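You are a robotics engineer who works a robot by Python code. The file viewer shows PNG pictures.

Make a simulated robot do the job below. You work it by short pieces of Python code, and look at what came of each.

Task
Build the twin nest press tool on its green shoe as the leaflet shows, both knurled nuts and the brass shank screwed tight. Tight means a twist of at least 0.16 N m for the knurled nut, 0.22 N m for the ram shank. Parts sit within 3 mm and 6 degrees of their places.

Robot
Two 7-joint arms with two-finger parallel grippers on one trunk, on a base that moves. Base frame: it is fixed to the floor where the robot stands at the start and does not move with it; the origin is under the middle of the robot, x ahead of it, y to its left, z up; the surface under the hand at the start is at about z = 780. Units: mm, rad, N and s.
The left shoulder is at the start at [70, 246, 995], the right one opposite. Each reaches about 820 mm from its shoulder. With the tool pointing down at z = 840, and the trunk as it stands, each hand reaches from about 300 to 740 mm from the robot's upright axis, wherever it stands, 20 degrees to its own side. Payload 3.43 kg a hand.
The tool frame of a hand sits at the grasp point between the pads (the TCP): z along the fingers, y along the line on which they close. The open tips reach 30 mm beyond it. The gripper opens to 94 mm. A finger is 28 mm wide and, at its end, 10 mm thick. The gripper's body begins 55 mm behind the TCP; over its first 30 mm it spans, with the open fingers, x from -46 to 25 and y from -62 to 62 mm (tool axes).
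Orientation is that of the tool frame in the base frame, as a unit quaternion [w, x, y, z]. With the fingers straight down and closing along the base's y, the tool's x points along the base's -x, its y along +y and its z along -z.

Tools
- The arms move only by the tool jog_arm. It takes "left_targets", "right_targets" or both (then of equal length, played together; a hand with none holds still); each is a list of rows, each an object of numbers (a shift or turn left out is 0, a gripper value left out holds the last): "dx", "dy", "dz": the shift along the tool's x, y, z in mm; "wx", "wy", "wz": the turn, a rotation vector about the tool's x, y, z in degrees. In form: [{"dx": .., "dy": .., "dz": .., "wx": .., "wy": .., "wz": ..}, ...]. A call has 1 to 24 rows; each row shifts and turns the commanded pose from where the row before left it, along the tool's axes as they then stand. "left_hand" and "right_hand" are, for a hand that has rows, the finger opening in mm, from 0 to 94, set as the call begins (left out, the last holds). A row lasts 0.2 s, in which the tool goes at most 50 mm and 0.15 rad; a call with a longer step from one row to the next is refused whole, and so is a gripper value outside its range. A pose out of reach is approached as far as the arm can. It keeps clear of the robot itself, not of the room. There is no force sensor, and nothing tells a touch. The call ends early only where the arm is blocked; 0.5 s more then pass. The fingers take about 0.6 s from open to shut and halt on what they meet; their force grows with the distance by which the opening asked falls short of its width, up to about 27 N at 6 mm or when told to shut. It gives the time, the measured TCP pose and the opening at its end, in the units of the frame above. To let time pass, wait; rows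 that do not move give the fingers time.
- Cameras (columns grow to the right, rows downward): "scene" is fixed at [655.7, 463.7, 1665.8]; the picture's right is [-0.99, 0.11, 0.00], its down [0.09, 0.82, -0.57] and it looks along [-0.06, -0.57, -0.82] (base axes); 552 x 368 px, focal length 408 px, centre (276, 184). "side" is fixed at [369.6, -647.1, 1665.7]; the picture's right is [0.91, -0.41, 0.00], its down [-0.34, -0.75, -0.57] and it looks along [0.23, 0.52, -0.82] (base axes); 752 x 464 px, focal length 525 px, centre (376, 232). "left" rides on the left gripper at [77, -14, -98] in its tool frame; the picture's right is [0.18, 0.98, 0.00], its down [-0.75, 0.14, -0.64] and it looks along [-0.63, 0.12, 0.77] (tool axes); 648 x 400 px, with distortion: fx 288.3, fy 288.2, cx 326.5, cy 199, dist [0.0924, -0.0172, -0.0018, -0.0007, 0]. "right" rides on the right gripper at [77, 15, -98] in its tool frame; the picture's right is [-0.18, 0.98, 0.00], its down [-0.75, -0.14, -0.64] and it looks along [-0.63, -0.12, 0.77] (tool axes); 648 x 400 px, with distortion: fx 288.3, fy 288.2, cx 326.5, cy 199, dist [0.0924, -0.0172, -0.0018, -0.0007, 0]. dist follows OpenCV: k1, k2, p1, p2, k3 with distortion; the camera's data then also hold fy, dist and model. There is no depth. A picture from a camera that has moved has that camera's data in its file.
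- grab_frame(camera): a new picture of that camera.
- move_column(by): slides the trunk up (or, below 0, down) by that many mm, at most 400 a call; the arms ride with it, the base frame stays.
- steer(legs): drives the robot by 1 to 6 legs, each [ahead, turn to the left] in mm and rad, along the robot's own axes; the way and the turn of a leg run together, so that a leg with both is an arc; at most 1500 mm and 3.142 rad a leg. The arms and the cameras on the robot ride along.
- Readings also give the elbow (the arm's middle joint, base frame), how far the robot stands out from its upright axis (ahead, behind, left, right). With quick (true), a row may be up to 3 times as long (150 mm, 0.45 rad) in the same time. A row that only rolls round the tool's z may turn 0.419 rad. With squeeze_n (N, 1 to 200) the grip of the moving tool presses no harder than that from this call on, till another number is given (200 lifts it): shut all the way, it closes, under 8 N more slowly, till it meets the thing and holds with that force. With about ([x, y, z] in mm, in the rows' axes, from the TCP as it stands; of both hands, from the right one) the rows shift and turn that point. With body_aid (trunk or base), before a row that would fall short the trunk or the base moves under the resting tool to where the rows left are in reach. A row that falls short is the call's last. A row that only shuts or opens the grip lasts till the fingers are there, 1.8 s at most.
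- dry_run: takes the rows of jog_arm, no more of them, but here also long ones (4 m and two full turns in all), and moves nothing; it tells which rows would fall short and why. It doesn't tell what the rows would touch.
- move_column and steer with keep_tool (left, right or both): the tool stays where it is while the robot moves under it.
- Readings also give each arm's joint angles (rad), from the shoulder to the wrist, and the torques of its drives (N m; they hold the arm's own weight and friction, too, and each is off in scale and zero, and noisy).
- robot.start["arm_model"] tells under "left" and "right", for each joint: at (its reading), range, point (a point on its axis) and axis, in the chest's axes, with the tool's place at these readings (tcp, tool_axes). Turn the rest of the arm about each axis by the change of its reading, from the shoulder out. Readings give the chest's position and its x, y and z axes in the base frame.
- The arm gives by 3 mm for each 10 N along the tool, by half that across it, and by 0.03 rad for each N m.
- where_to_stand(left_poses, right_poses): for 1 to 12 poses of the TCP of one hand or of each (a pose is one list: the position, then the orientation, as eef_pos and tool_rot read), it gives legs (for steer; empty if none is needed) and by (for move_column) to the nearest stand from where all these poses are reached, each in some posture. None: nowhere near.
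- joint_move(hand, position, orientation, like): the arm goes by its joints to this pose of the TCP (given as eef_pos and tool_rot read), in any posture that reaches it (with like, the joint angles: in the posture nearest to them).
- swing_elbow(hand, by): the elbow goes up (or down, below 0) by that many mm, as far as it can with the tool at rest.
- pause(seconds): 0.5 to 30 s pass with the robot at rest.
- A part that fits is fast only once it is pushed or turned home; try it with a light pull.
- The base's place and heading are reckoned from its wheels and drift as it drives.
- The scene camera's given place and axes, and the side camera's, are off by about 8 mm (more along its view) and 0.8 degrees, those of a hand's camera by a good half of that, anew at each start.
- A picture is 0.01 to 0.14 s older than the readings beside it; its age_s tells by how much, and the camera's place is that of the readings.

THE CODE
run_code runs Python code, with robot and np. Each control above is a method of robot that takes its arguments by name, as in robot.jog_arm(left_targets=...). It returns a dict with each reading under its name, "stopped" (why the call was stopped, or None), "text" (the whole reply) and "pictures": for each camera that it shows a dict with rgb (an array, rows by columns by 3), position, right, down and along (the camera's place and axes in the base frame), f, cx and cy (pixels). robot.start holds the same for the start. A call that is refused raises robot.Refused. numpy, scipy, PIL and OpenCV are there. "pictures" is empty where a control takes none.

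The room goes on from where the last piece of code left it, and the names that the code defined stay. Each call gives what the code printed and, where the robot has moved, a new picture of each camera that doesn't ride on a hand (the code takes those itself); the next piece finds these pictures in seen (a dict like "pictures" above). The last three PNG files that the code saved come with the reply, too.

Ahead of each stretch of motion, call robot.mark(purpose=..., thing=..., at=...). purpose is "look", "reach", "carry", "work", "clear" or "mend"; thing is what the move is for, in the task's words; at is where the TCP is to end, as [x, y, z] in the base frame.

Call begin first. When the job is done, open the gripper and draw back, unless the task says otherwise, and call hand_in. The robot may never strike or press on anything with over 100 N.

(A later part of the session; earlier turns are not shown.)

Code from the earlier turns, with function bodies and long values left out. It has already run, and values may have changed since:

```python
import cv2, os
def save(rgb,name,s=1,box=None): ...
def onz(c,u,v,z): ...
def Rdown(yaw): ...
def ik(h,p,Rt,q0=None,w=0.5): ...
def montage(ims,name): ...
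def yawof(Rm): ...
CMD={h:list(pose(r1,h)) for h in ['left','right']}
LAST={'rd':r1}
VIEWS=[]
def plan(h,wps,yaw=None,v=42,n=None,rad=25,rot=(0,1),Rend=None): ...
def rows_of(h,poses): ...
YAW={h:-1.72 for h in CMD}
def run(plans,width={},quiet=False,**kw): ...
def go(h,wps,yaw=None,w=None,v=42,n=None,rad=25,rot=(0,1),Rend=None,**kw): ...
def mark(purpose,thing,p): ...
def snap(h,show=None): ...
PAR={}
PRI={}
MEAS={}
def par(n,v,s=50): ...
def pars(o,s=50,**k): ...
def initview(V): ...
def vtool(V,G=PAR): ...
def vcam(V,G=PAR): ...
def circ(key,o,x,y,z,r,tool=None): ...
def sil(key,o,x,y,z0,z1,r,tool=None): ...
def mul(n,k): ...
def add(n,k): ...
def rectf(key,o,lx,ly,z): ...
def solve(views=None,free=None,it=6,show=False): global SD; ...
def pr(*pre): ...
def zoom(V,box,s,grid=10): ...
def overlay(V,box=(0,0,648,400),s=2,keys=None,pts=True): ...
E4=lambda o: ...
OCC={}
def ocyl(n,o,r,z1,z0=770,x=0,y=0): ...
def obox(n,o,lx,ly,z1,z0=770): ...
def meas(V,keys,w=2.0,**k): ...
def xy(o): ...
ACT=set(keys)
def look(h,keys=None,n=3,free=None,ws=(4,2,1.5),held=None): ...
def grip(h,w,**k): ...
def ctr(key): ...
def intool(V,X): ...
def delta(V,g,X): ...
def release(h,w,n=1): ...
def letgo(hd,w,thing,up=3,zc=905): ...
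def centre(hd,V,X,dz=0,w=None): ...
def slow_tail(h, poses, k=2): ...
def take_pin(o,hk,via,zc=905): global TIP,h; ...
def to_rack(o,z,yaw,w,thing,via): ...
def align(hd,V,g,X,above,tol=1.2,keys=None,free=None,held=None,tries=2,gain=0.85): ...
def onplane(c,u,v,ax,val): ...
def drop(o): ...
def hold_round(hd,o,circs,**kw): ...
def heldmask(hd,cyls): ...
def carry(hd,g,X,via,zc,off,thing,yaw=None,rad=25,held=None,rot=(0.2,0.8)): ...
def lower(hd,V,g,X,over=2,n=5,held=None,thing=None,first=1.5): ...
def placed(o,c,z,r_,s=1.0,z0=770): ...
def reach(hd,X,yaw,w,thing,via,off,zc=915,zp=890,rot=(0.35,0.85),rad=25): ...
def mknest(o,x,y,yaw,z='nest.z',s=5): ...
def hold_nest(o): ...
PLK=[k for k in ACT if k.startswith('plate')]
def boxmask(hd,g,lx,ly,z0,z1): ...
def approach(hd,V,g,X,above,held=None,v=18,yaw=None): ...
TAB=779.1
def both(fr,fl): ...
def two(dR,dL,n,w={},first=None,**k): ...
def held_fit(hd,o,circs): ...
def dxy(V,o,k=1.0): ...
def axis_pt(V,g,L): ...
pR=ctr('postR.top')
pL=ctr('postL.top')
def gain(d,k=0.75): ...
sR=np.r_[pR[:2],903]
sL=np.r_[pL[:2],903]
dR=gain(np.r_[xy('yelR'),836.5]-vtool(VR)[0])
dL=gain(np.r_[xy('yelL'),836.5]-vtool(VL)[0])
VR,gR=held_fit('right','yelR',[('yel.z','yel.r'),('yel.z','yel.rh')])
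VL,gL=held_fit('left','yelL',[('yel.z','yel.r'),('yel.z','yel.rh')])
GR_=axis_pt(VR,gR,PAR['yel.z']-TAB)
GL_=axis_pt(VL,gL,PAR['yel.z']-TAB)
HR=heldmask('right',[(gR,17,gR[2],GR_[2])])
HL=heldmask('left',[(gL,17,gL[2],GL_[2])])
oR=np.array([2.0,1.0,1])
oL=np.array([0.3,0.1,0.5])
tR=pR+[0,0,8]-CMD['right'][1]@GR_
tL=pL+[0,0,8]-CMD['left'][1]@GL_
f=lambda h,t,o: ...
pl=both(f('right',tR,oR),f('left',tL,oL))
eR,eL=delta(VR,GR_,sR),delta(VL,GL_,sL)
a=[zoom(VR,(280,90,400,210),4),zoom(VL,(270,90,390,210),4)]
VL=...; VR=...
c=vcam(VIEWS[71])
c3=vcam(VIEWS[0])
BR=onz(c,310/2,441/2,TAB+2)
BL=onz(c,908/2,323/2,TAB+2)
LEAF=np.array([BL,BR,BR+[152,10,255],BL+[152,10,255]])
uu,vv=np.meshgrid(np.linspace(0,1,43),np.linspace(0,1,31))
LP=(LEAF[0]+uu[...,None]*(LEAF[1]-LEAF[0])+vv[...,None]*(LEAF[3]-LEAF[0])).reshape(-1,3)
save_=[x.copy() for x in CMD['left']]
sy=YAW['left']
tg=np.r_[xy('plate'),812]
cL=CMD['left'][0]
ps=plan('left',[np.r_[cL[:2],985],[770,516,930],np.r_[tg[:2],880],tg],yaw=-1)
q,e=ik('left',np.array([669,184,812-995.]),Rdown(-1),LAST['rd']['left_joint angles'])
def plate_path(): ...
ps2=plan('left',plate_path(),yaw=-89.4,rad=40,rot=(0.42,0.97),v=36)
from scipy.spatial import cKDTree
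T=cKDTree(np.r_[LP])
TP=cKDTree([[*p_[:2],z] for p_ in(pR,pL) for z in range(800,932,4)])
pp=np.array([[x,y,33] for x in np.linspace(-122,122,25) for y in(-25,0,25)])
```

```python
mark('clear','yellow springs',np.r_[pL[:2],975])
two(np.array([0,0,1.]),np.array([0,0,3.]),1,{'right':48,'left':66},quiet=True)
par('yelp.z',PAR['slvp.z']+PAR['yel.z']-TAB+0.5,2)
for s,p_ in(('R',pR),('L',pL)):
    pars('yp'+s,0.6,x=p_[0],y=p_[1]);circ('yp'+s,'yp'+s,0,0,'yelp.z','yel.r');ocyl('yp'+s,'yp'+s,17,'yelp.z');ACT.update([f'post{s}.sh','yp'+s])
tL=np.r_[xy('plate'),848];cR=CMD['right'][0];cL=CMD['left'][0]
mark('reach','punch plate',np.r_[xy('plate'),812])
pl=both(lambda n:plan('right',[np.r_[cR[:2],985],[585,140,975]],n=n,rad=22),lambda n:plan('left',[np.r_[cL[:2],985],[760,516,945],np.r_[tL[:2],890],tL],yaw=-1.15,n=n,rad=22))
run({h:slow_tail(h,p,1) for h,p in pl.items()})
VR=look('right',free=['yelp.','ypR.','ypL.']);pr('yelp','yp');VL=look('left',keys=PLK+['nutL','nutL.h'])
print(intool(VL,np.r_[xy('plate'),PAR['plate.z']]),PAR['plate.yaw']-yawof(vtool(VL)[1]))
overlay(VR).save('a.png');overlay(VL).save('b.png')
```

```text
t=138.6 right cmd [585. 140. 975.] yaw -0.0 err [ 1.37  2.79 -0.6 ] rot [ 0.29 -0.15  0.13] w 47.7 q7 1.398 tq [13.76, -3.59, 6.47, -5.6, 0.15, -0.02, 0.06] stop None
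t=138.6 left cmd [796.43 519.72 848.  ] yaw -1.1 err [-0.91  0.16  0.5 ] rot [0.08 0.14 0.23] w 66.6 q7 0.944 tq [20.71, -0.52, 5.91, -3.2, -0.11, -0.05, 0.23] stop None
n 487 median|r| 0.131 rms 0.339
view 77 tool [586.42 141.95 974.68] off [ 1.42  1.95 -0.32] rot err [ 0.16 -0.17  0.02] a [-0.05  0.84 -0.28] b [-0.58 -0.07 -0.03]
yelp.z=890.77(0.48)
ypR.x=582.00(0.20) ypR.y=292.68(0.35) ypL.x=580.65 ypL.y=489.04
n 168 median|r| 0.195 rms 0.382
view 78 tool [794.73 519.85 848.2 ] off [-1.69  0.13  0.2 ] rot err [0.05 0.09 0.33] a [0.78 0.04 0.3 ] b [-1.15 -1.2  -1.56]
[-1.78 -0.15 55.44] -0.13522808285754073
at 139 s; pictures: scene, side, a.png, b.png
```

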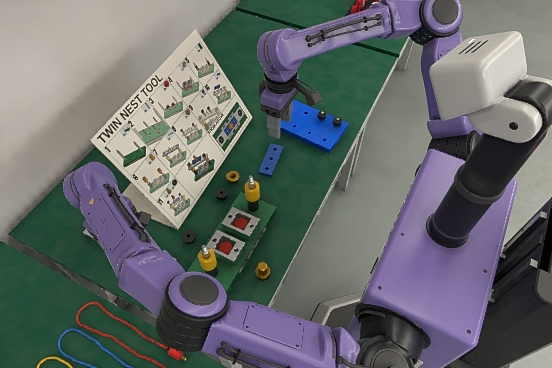

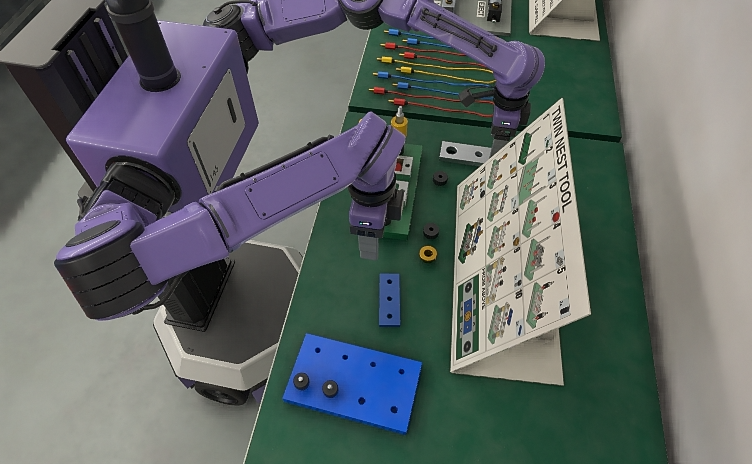

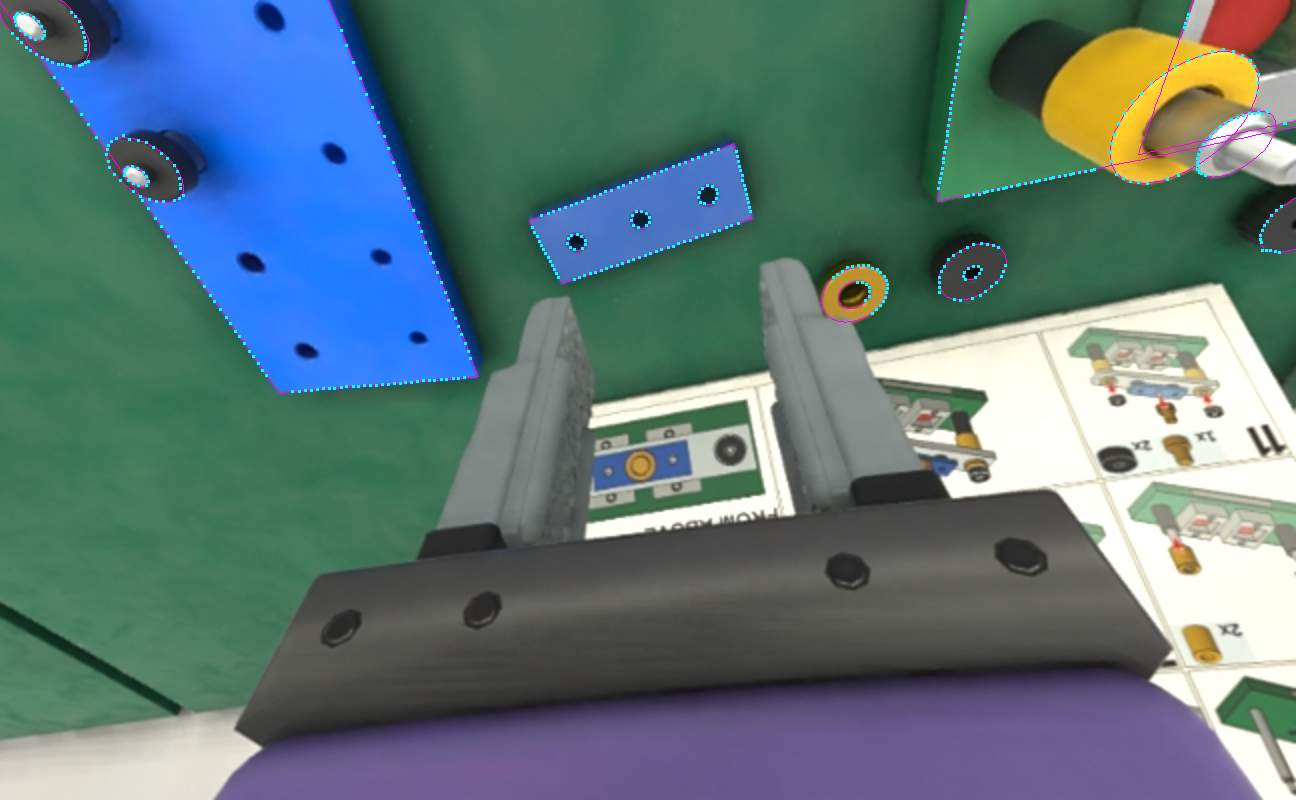

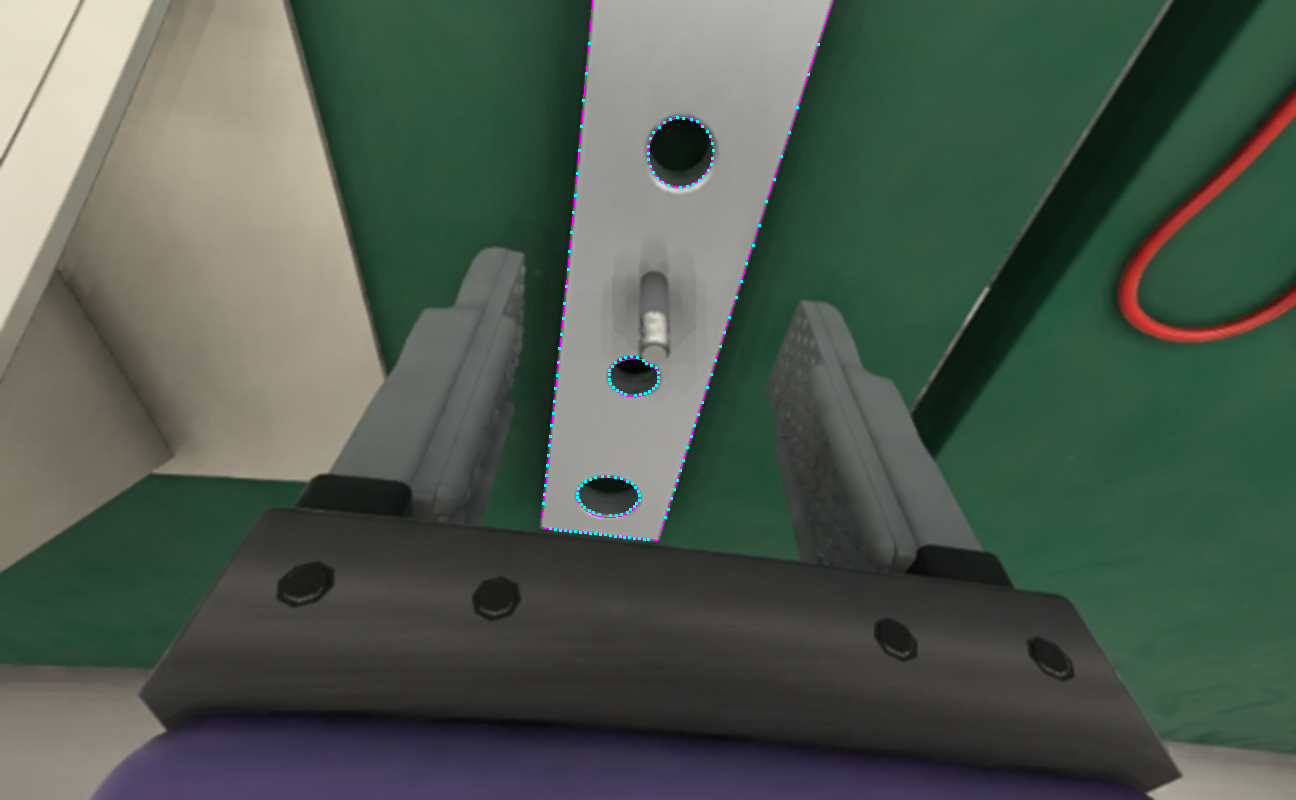

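```python
def mkplate(o,x,y,yaw,z='plate.z',zs='plate.zs',s=2):
    pars(o,s,x=x,y=y,yaw=yaw);rectf(o,o,'plate.lx','plate.ly',z)
    for i,(xx,rr) in enumerate([(mul('plate.D',-1),'plate.R'),(mul('plate.d',-1),'plate.r'),('plate.d','plate.r'),('plate.D','plate.R')]): circ(f'{o}.h{i}',o,xx,0,z,rr)
    circ(o+'.stud',o,0,0,zs,3.2);sil(o+'.ss',o,0,0,z,zs,4)
    return E4(o)+[f'{o}.h{i}' for i in range(4)]
d=np.r_[xy('plate'),812.3]-vtool(VL)[0];go('left',[CMD['left'][0]+gain(d,.8)],v=14)
VL=look('left',keys=PLK);print(intool(VL,np.r_[xy('plate'),PAR['plate.z']]),PAR['plate.yaw']-yawof(vtool(VL)[1]))
grip('left',0);OCC.pop('stud')
VL=look('left',keys=PLK);gP=intool(VL,np.r_[xy('plate'),PAR['plate.z']]);dyP=PAR['plate.yaw']-yawof(vtool(VL)[1]);print(gP,dyP)
VP0=VL;overlay(VL,keys=PLK+['plate.stud']).save('a.png')
```

```text
t=139.9 left cmd [797.78 519.62 812.1 ] yaw -1.1 err [ 0.4  -0.47 -0.5 ] rot [0.   0.   0.34] w 66.6 q7 0.922 tq [21.38, -0.39, 5.73, -3.09, -0.15, -0.11, 0.06] stop None
n 109 median|r| 0.135 rms 0.401
view 79 tool [797.55 518.72 811.45] off [-0.23 -0.9  -0.65] rot err [-0.   -0.06  0.36] a [0.63 0.43 0.15] b [-0.08  0.42 -0.5 ]
[ 1.15  0.99 18.69] -0.16445681334022388
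t=140.9 left cmd [797.78 519.62 812.1 ] yaw -1.1 err [ 0.59  0.15 -0.8 ] rot [0.   0.   0.34] w 49.7 q7 0.92 tq [20.57, -1.0, 5.65, -3.15, 0.08, -0.12, 0.06] stop None
n 113 median|r| 0.136 rms 0.44
view 80 tool [797.62 519.6  811.2 ] off [-0.17 -0.02 -0.9 ] rot err [-0.   -0.07  0.32] a [0.76 0.17 0.1 ] b [ 0.06  0.12 -0.54]
[ 1.21  0.11 18.44] -0.12414909215329606
at 141 s; pictures: scene, side, a.png
```

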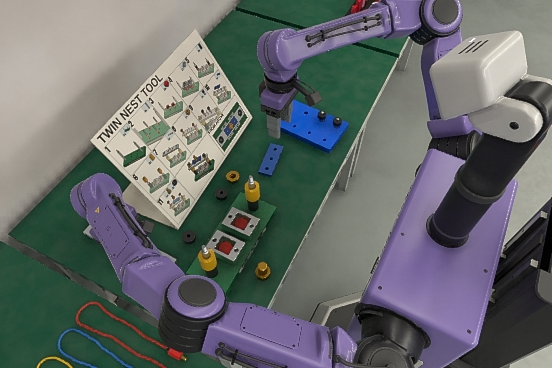

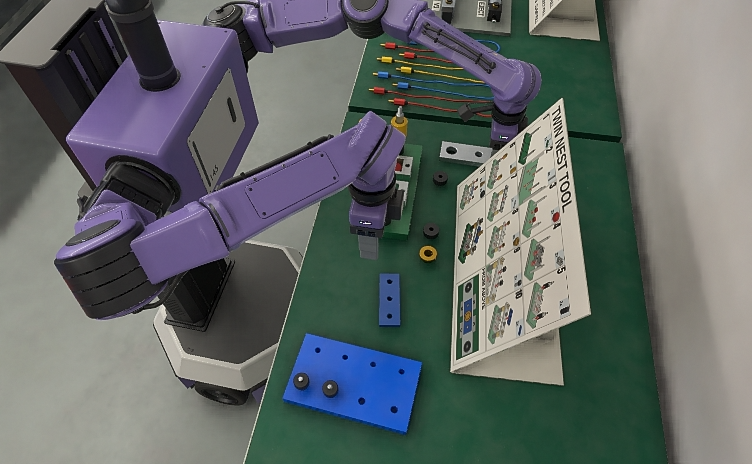

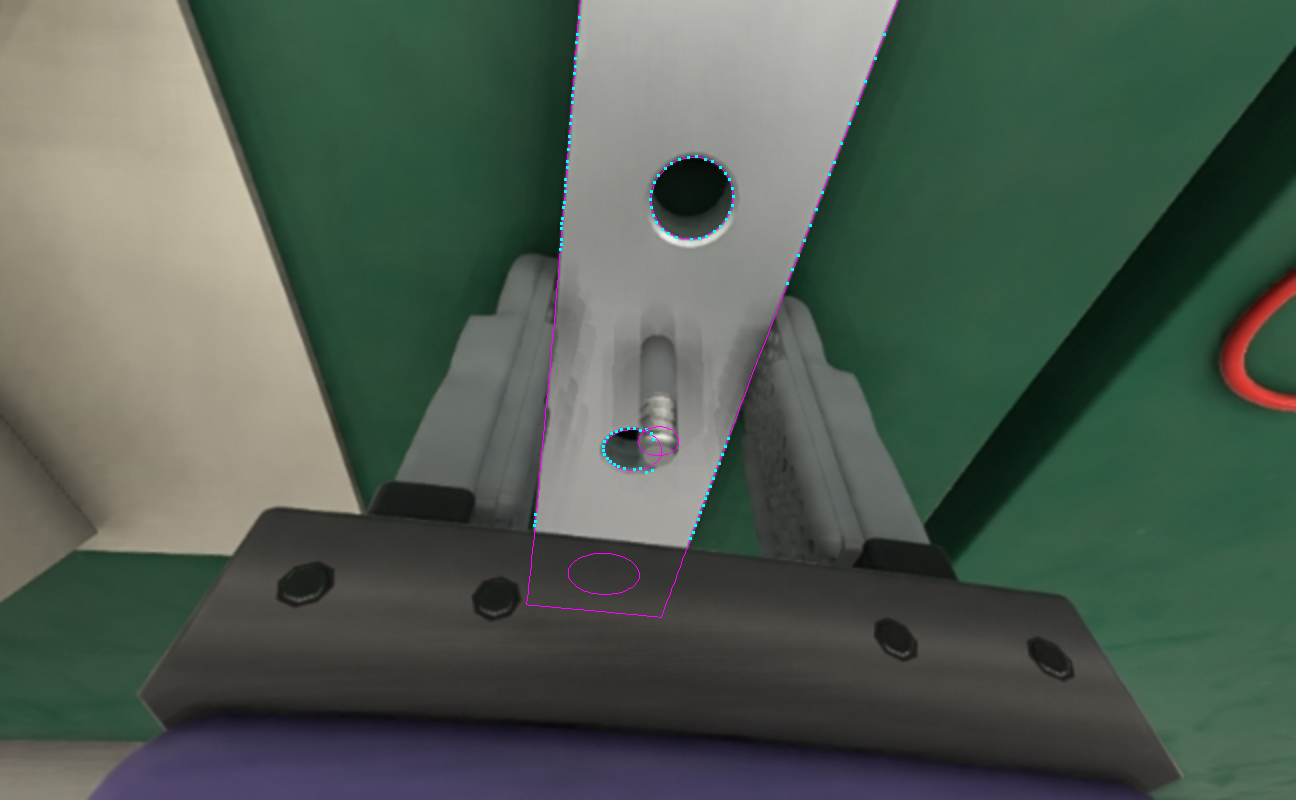

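```python
def plate_holes(o,z):
    for i,(xx,rr) in enumerate([(mul('plate.D',-1),'plate.R'),(mul('plate.d',-1),'plate.r'),('plate.d','plate.r'),('plate.D','plate.R')]): circ(f'{o}.h{i}',o,xx,0,add(z,-1.0),rr)
plate_holes('plate','plate.z');solve([0,3,17,24,25,78,79,80],['plate.','v78.','v79.','v80.'],it=4,show=True);pr('plate')
gP=intool(VL,np.r_[xy('plate'),PAR['plate.z']]);dyP=PAR['plate.yaw']-yawof(vtool(VL)[1]);print(gP,dyP)
GP=gP+[0,0,14];HP=boxmask('left',gP,244,50,gP[2],GP[2])
mid=(pR+pL)/2;yw=PAR['shoe.yaw']-90-dyP-0.25;tg=np.r_[mid[:2],943]-Rdown(yw)@GP
c=CMD['left'][0];ps2=plan('left',[np.r_[c[:2],850],[735,522,992],[640,500,994],np.r_[tg[:2],988],tg],yaw=yw,rad=40,rot=(0.53,0.97),v=36)
print(len(ps2),[(round(T.query(p+pp@Rm.T)[0].min()),round(TP.query(p+pp@Rm.T)[0].min())) for p,Rm in ps2])
print(robot.dry_run(left_targets=rows_of('left',ps2[:24]))['text'])
```

```text
n 887 median|r| 0.111 rms 0.321
plate.x=796.71(0.11) plate.y=519.65(0.04) plate.yaw=-1.00(0.02) plate.lx=244.43(0.19) plate.ly=50.11(0.05) plate.z=792.94(0.07) plate.D=98.09(0.11) plate.d=36.10(0.06) plate.R=12.20(0.06) plate.r=8.28(0.02) plate.zs=822.00(4.93)
[ 0.94  0.09 18.22] -0.1697979670009222
26 [(68, 96), (68, 95), (67, 93), (66, 87), (65, 81), (65, 74), (64, 67), (63, 60), (63, 54), (62, 47), (61, 40), (58, 34), (55, 31), (47, 33), (41, 36), (54, 37), (61, 35), (71, 33), (89, 32), (106, 33), (125, 30), (145, 29), (166, 29), (188, 27), (188, 21), (184, 14)]
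every row is in reach
at 141 s; pictures: scene, side
```

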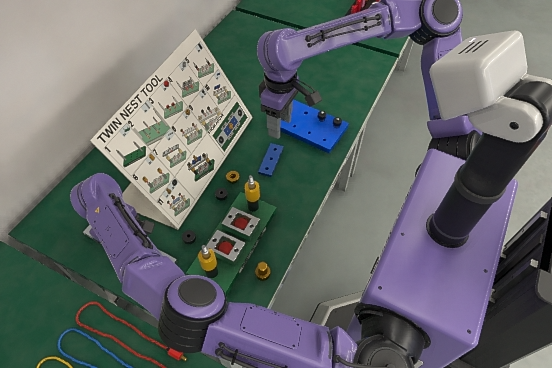

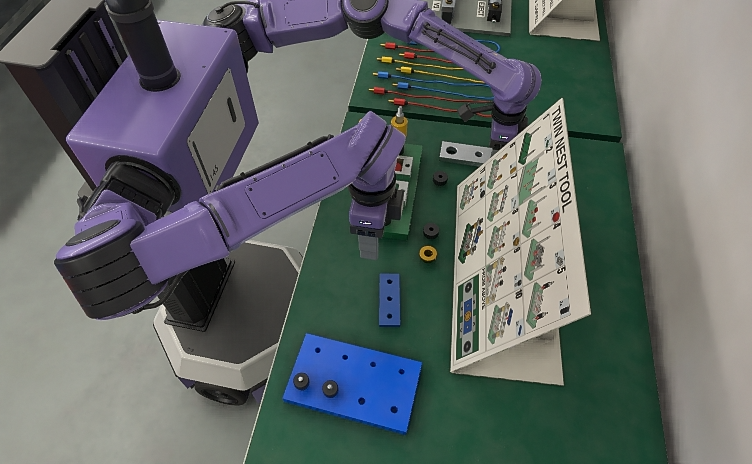

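```python
mark('carry','punch plate',np.r_[tg[:2],923])
go('left',[np.r_[c[:2],850],[738,521,975],[715,518,993]],rad=30,v=36)
V=snap('left');pts_=lambda V:overlay(V,(250,0,470,290),3,keys=[])
def same(V0,V1,box):
    a,b=[cv2.cvtColor(v['rgb'],cv2.COLOR_RGB2GRAY).astype(np.float32)[box[1]:box[3],box[0]:box[2]] for v in(V0,V1)]
    ga,gb=[np.hypot(cv2.Sobel(x,cv2.CV_32F,1,0),cv2.Sobel(x,cv2.CV_32F,0,1)) for x in(a,b)];return np.round(cv2.phaseCorrelate(ga,gb)[0],2)
initview(V);s1=same(VP0,V,(315,65,380,135));s2=same(VP0,V,(295,195,350,245));print(s1,s2)
if abs(s1).max()<1.5:
    go('left',[[640,500,994],np.r_[tg[:2],988],tg],yaw=yw,rad=35,rot=(0.12,0.93),v=30)
    VL=look('left',held=HP);print('to place',delta(VL,GP,np.r_[mid[:2],PAR['yelp.z']]),'yaw err',PAR['shoe.yaw']-90-dyP-yawof(vtool(VL)[1]),same(VP0,VL,(315,65,380,135)))
    VR=look('right');overlay(VL).save('a.png');overlay(VR).save('b.png')
else: save(V['rgb'],'a.png',2)
```

```text
t=143.7 left cmd [715. 518. 993.] yaw -1.1 err [-1.04 -0.92 -0.4 ] rot [0.08 0.14 0.34] w 49.7 q7 1.234 tq [20.1, -1.48, 8.06, -4.53, 0.04, -0.11, 0.12] stop None
[-0.09 -0.45] [-0.23 -0.4 ]
t=147.9 left cmd [581.53 390.09 975.22] yaw -89.5 err [0.13 0.09 2.08] rot [ 0.05 -0.15 -0.07] w 49.7 q7 0.314 tq [16.03, 0.33, 9.05, -3.51, -0.09, -0.13, 0.11] stop None
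n 59 median|r| 0.139 rms 0.258
view 82 tool [581.99 389.82 975.93] off [ 0.47 -0.27  0.72] rot err [ 0.04 -0.17 -0.06] a [-0.34  0.37  1.37] b [-0.09  0.06 -0.59]
to place [ -0.57   0.25 -52.95] yaw err 0.30685820748139747 [ 0.09 -0.24]
n 460 median|r| 0.112 rms 0.348
view 83 tool [586.76 142.29 974.61] off [ 1.76  2.29 -0.39] rot err [ 0.11 -0.14 -0.01] a [-0.12  0.8  -0.21] b [-0.59 -0.11  0.02]
at 148 s; pictures: scene, side, a.png, b.png
```

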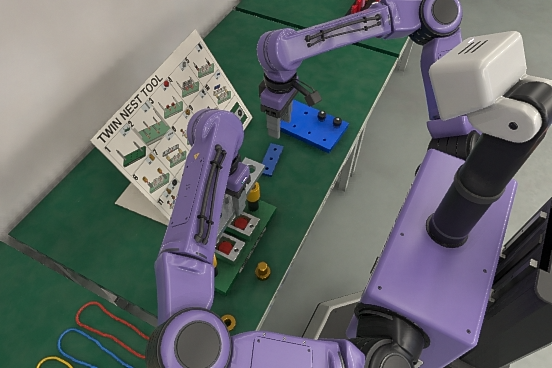

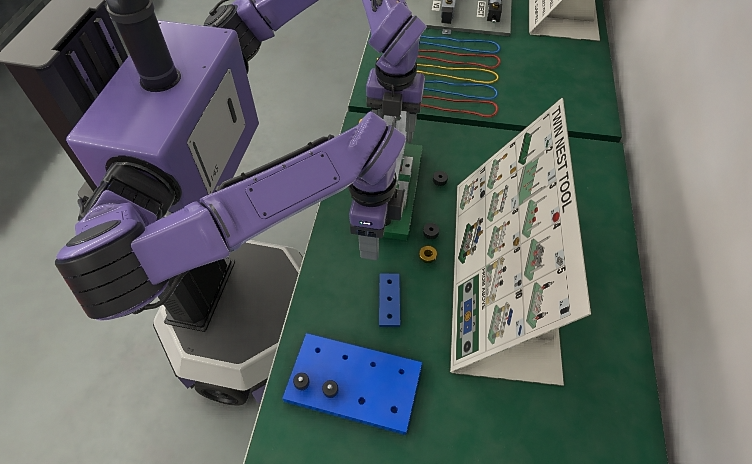

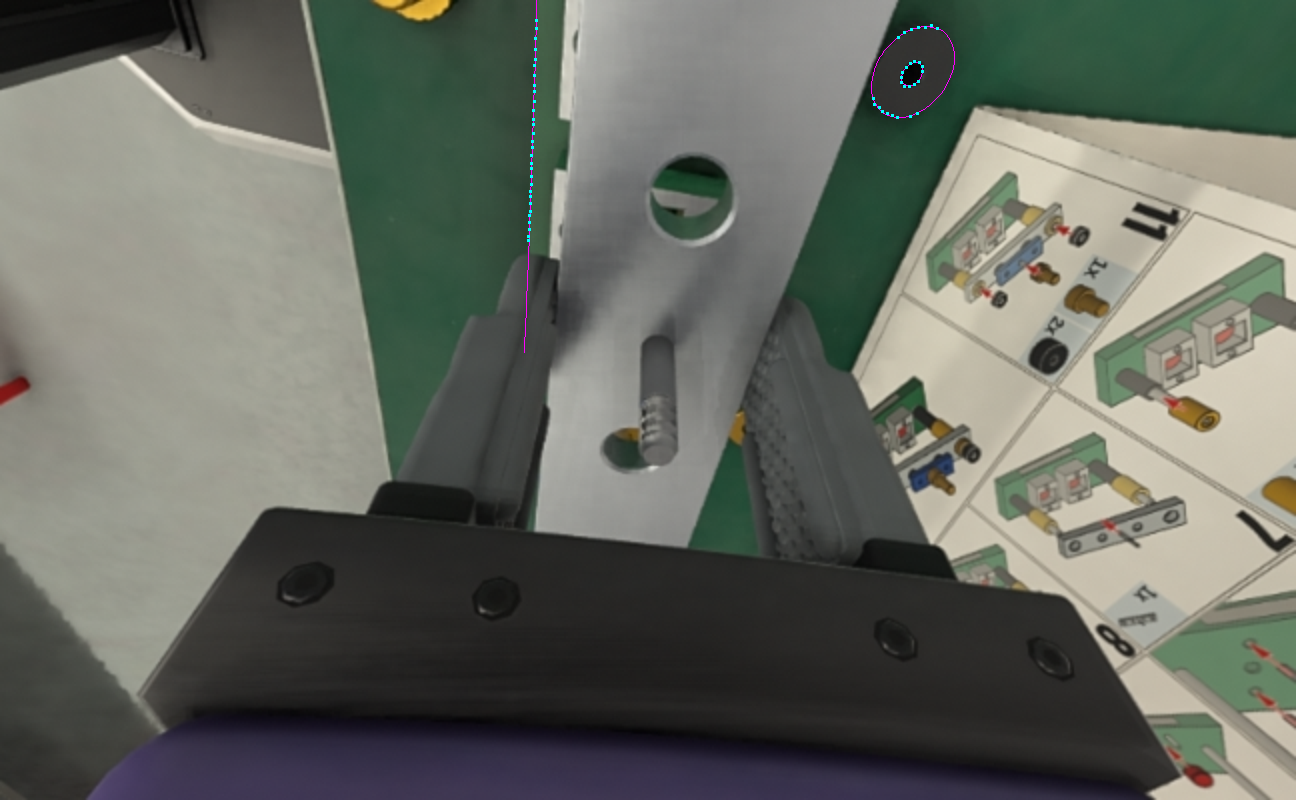

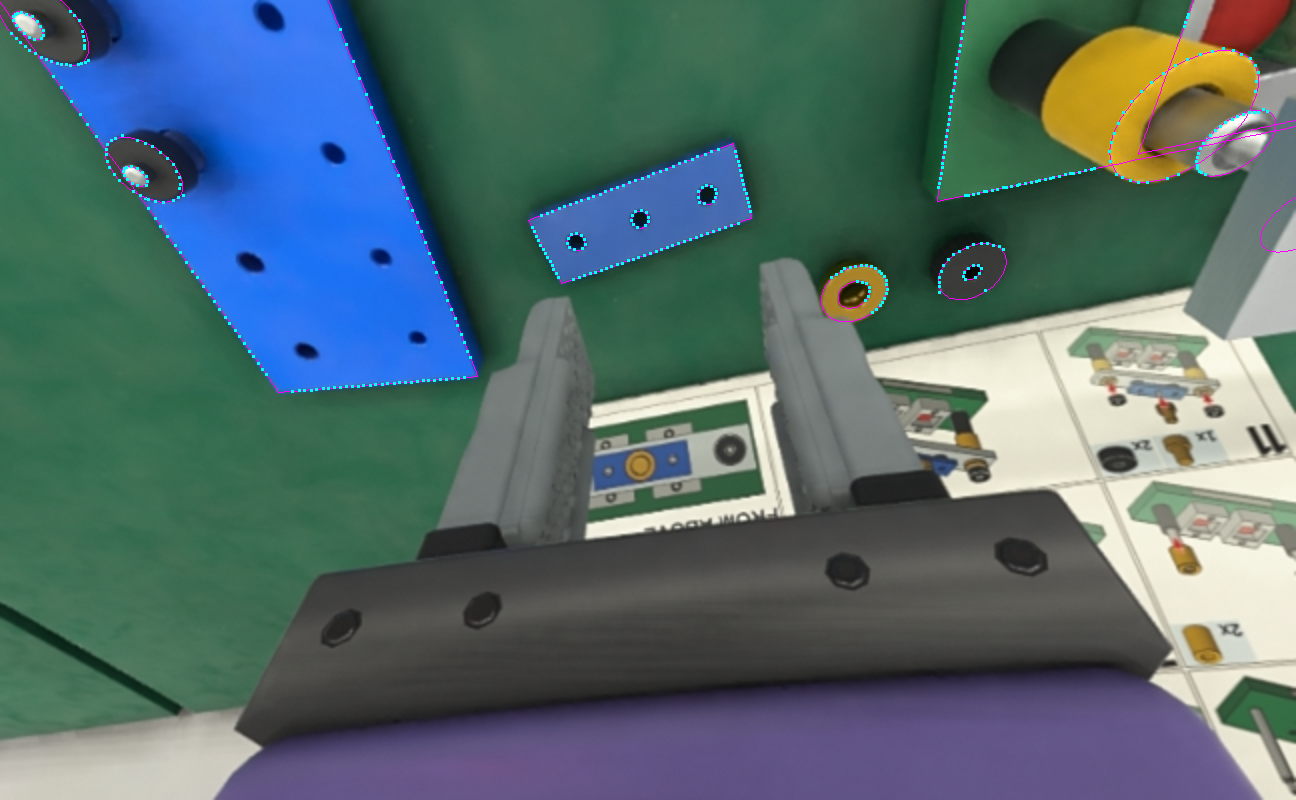

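```python
XP=np.r_[mid[:2],PAR['yelp.z']];d=delta(VL,GP,XP)
mark('work','punch plate',CMD['left'][0]+d)
go('left',[CMD['left'][0]+gain(d,.8)+[0,0,3]],yaw=YAW['left']+0.3,v=12)
for k in['ypR','ypL','postR.sh','postL.sh']: ACT.discard(k)
VL=look('left',held=HP);d=delta(VL,GP,XP);print('to place',d,'yaw err',PAR['shoe.yaw']-90-dyP-yawof(vtool(VL)[1]))
p,Rm=vtool(VL);c_=p+Rm@gP;par('pl2.z',c_[2],1.5);par('pl2.zs',c_[2]+34,3);k2=mkplate('pl2',c_[0],c_[1],yawof(Rm)+dyP,'pl2.z','pl2.zs',1.5);plate_holes('pl2','pl2.z');PRI['pl2.yaw']=(PAR['pl2.yaw'],0.3)
obox('pl2','pl2','plate.lx','plate.ly','pl2.z',add('pl2.z',-14))
VR=look('right');overlay(VR,(500,0,648,160),7,keys=k2+['postR.sh','postR.top']).save('b.png');overlay(VL).save('a.png')
```

```text
t=149.4 left cmd [581.07 390.29 925.27] yaw -89.2 err [ 0.89 -0.38  1.63] rot [ 0.1  -0.05  0.14] w 49.7 q7 0.309 tq [16.51, -0.09, 9.88, -2.82, -0.17, -0.13, 0.1] stop None
n 108 median|r| 0.128 rms 0.263
view 84 tool [581.92 389.55 926.29] off [ 0.85 -0.74  1.02] rot err [ 0.05 -0.13  0.18] a [0.04 0.36 0.61] b [-0.33  0.19 -0.61]
to place [-0.46  0.51 -3.31] yaw err -0.22720936210978948
n 417 median|r| 0.113 rms 0.355
view 85 tool [586.89 142.37 974.63] off [ 1.89  2.37 -0.37] rot err [ 0.1  -0.11 -0.02] a [-0.19  0.64 -0.23] b [-0.72 -0.19 -0.01]
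at 149 s; pictures: scene, side, b.png, a.png
```

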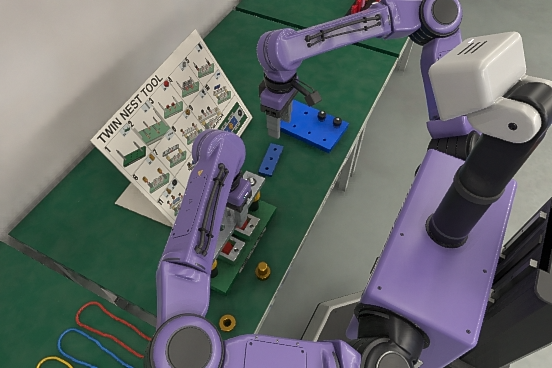

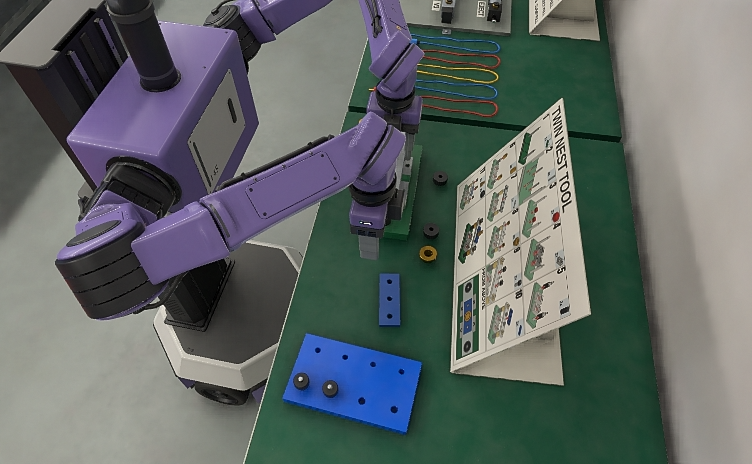

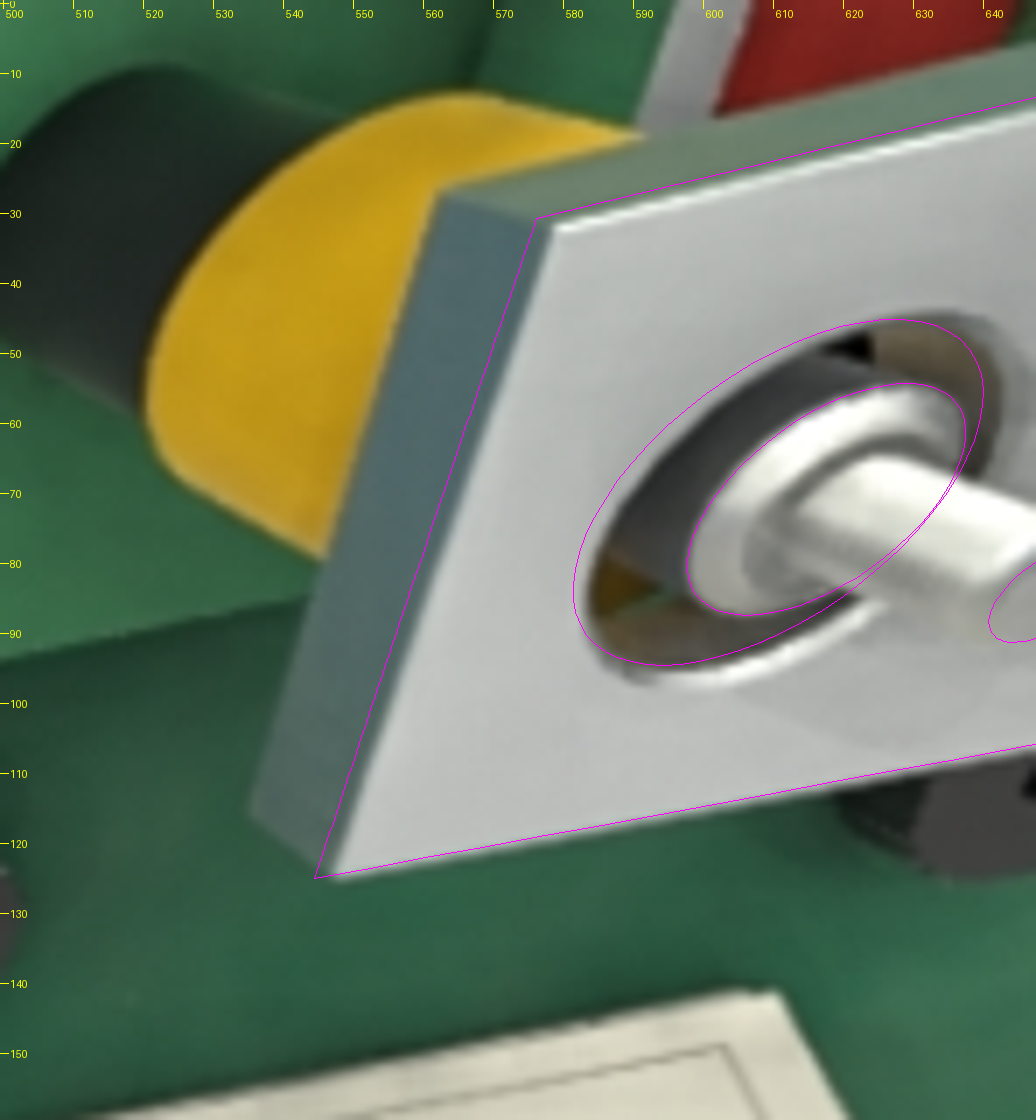

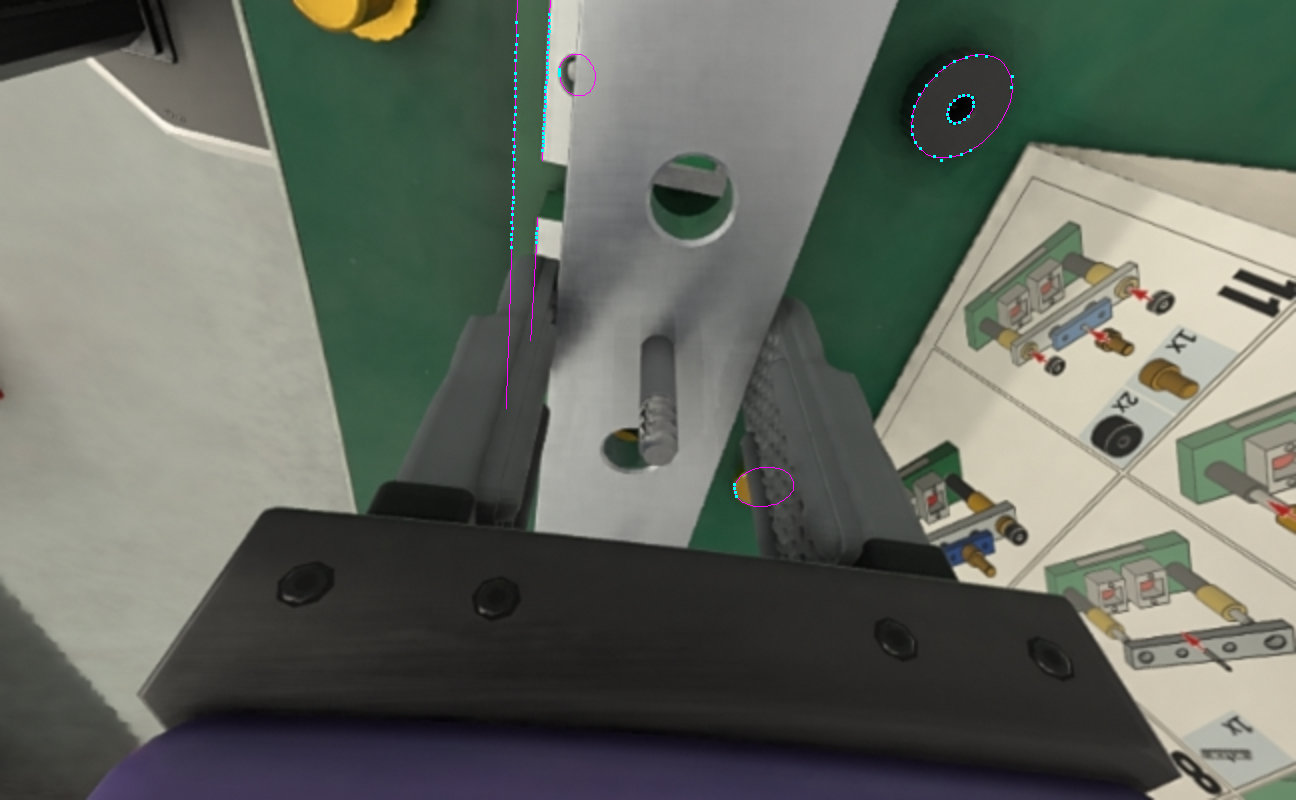

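```python
go('left',[CMD['left'][0]+[-0.4,0.4,-1],CMD['left'][0]+[-0.4,0.4,-5]],yaw=YAW['left']-0.15,n=3,rad=0.3,rot=(0,0.4))
VL=look('left',held=HP);d=delta(VL,GP,XP);print('to place',d,'yaw err',PAR['shoe.yaw']-90-dyP-yawof(vtool(VL)[1]),same(VP0,VL,(315,65,380,135)))
p,Rm=vtool(VL);c_=p+Rm@gP
par('pl2.x',c_[0],1);par('pl2.y',c_[1],1);par('pl2.yaw',yawof(Rm)+dyP,0.25);par('pl2.z',PAR['yelp.z']+14,0.5)
VR=look('right',keys=list(ACT)+['postR.sh'])
for w in(3,1.5): meas(VR,['pl2.e0','pl2.e1','pl2.e2','pl2.e3'],w);solve([VR['id']],['pl2.'],it=3)
pr('pl2');print('right hole - post',ctr('pl2.h3')-pR,'left',ctr('pl2.h0')-pL)
overlay(VR,(500,0,648,160),7,keys=k2+['postR.sh','postR.top']).save('b.png')
```

```text
t=150.3 left cmd [580.67 390.69 920.27] yaw -89.4 err [1.03 0.13 2.73] rot [ 0.05 -0.15  0.29] w 49.7 q7 0.307 tq [14.59, -0.99, 7.29, -1.46, 0.48, 0.09, 0.09] stop None
n 102 median|r| 0.117 rms 0.253
view 86 tool [581.01 390.19 922.56] off [ 0.33 -0.5   2.29] rot err [ 0.03 -0.25  0.3 ] a [0.7  0.63 0.44] b [-0.9   0.89 -1.2 ]
to place [ 0.39 -0.12  0.43] yaw err -0.2020409238476617 [-0.05 -0.53]
n 444 median|r| 0.118 rms 0.359
view 87 tool [586.42 142.38 974.93] off [ 1.42  2.38 -0.07] rot err [ 0.12 -0.17  0.  ] a [-0.11  0.86 -0.33] b [-0.53 -0.08 -0.06]
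pl2.z=904.70(0.26) pl2.zs=942.08 pl2.x=581.57(0.29) pl2.y=392.32(0.18) pl2.yaw=-89.15(0.14)
right hole - post [  0.47   1.22 -26.84] left [ -0.53   1.36 -26.84]
at 150 s; pictures: scene, side, b.png
```

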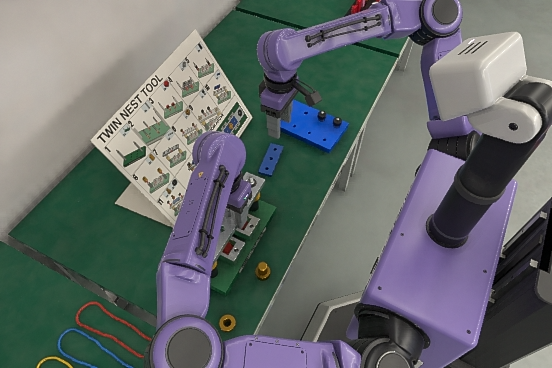

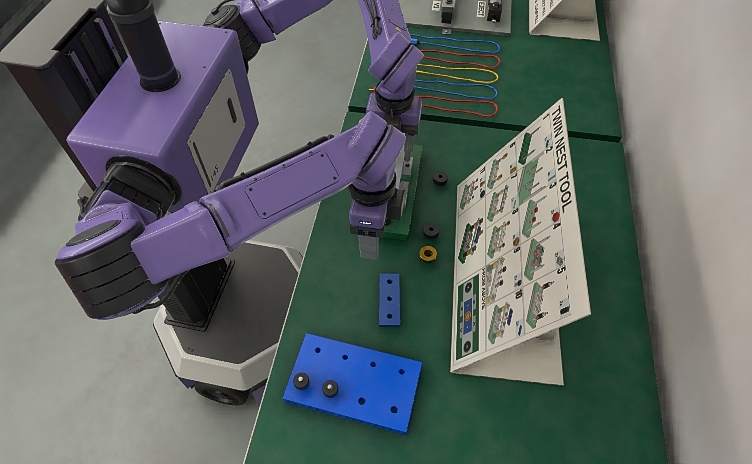

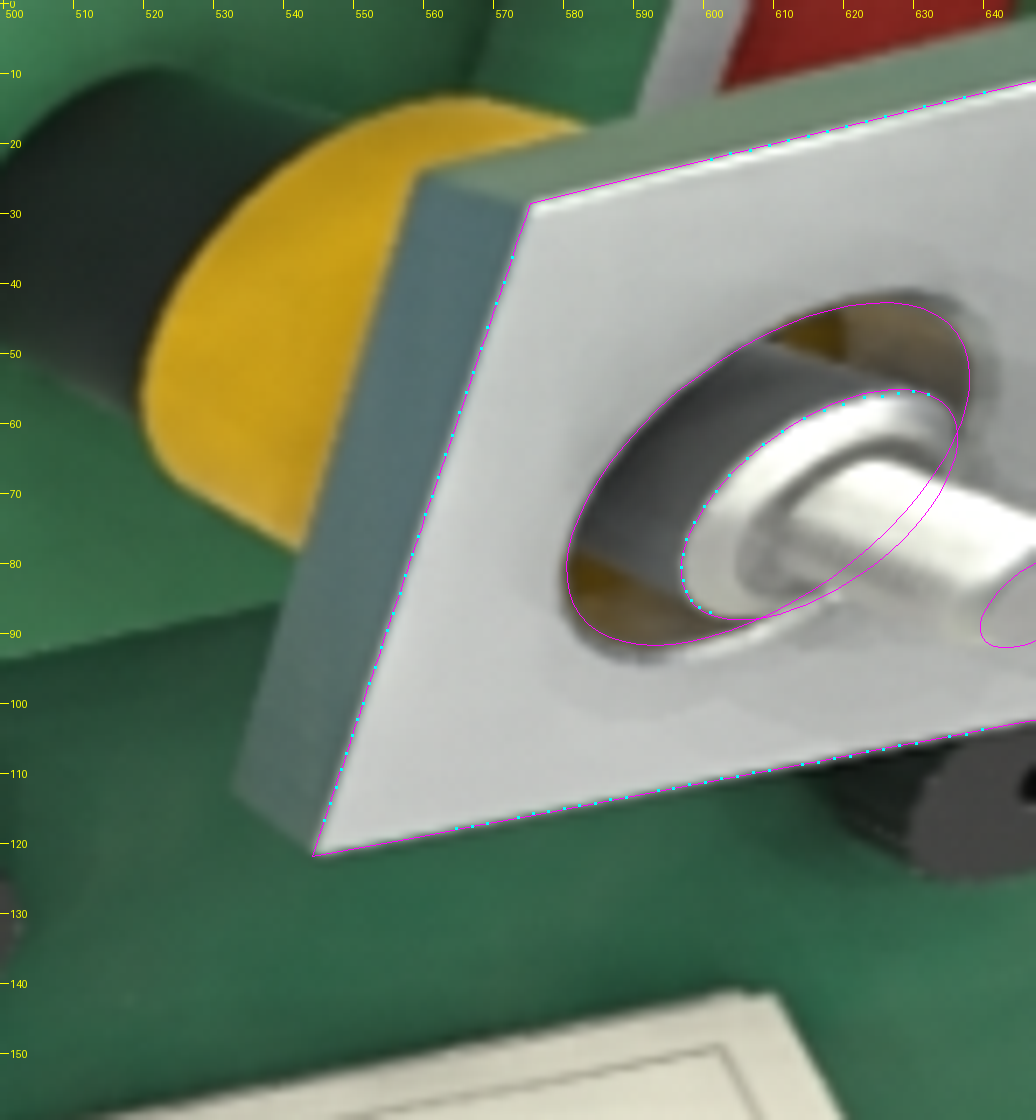

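```python
go('left',[CMD['left'][0]+[0,-1.2,0.7]],yaw=YAW['left']-0.2,n=2)
VL=look('left',held=HP);d=delta(VL,GP,XP);print('to place',d,'yaw err',PAR['shoe.yaw']-90-dyP-yawof(vtool(VL)[1]),same(VP0,VL,(315,65,380,135)))
p,Rm=vtool(VL);c_=p+Rm@gP
for k in [k for k in MEAS if k[1].startswith('pl2')]: del MEAS[k]
par('pl2.x',c_[0],1);par('pl2.y',c_[1]+1,1);par('pl2.yaw',yawof(Rm)+dyP,0.25);par('pl2.z',PAR['yelp.z']+14,0.5)
VR=look('right',keys=list(ACT)+['postR.sh'])
for w in(3,1.5): meas(VR,['pl2.e0','pl2.e1','pl2.e2','pl2.e3'],w);solve([VR['id']],['pl2.'],it=3)
pr('pl2');print('right hole - post',ctr('pl2.h3')-pR,'left',ctr('pl2.h0')-pL)
```

```text
t=150.9 left cmd [580.67 389.49 920.97] yaw -89.6 err [-0.09 -0.03  2.23] rot [ 0.05 -0.15  0.23] w 49.7 q7 0.304 tq [15.47, -0.84, 8.5, -2.0, 0.17, -0.06, 0.09] stop None
n 102 median|r| 0.12 rms 0.266
view 88 tool [580.45 389.86 922.83] off [-0.22  0.37  1.85] rot err [ 0.08 -0.18  0.22] a [ 0.13 -0.41  0.37] b [ 0.23 -0.33 -0.46]
to place [0.98 0.19 0.16] yaw err 0.08054924155089793 [-0.15 -0.37]
n 441 median|r| 0.112 rms 0.326
view 89 tool [586.41 142.41 974.67] off [ 1.41  2.41 -0.33] rot err [ 0.11 -0.15 -0.  ] a [-0.05  0.74 -0.27] b [-0.64 -0.17 -0.02]
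pl2.z=904.54(0.26) pl2.zs=942.08 pl2.x=580.99(0.29) pl2.y=392.22(0.18) pl2.yaw=-89.51(0.14)
right hole - post [ -0.74   1.12 -27.01] left [ -0.5    1.27 -27.01]
at 151 s; pictures: scene, side
```

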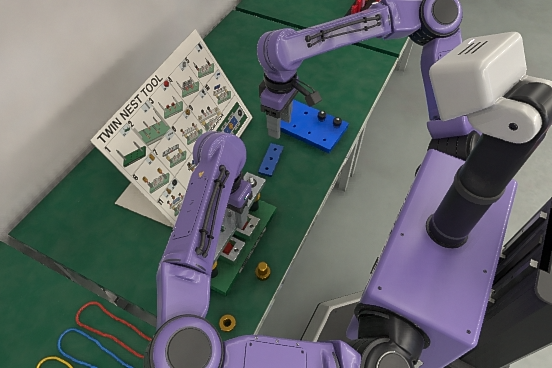

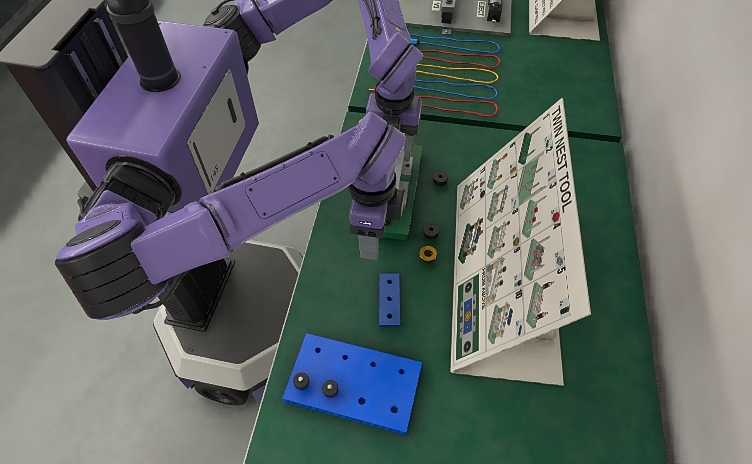

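```python
go('left',[CMD['left'][0]+[0.7,-0.4,0]],n=1)
mark('clear','punch plate',[581,391,985])
go('left',[CMD['left'][0]+[0,0,1.5]],n=1,w=66,quiet=True)
VR=look('right',keys=list(ACT)+['postR.sh'])
for k in [k for k in MEAS if k[1].startswith('pl2')]: del MEAS[k]
for w in(3,1.5): meas(VR,['pl2.e0','pl2.e1','pl2.e2','pl2.e3'],w);solve([VR['id']],['pl2.'],it=3)
pr('pl2');print('right hole - post',ctr('pl2.h3')-pR,'left',ctr('pl2.h0')-pL)
montage([zoom(VIEWS[44],(15,135,125,220),8),zoom(VIEWS[8],(560,5,648,110),7)],'a.png')
```

```text
t=151.4 left cmd [581.37 389.09 920.97] yaw -89.6 err [-0.94  0.75  1.23] rot [ 0.05 -0.15  0.13] w 49.7 q7 0.3 tq [14.71, -0.98, 8.88, -2.7, -0.23, 0.07, 0.06] stop None
n 443 median|r| 0.12 rms 0.365
view 90 tool [586.32 142.15 974.85] off [ 1.32  2.15 -0.15] rot err [ 0.13 -0.17 -0.01] a [-0.01  0.72 -0.25] b [-0.5  -0.12 -0.09]
pl2.z=904.45(0.25) pl2.zs=942.08 pl2.x=581.31(0.29) pl2.y=391.31(0.18) pl2.yaw=-89.60(0.14)
right hole - post [ -0.56   0.2  -27.09] left [ -0.03   0.36 -27.09]
at 152 s; pictures: scene, side, a.png
```

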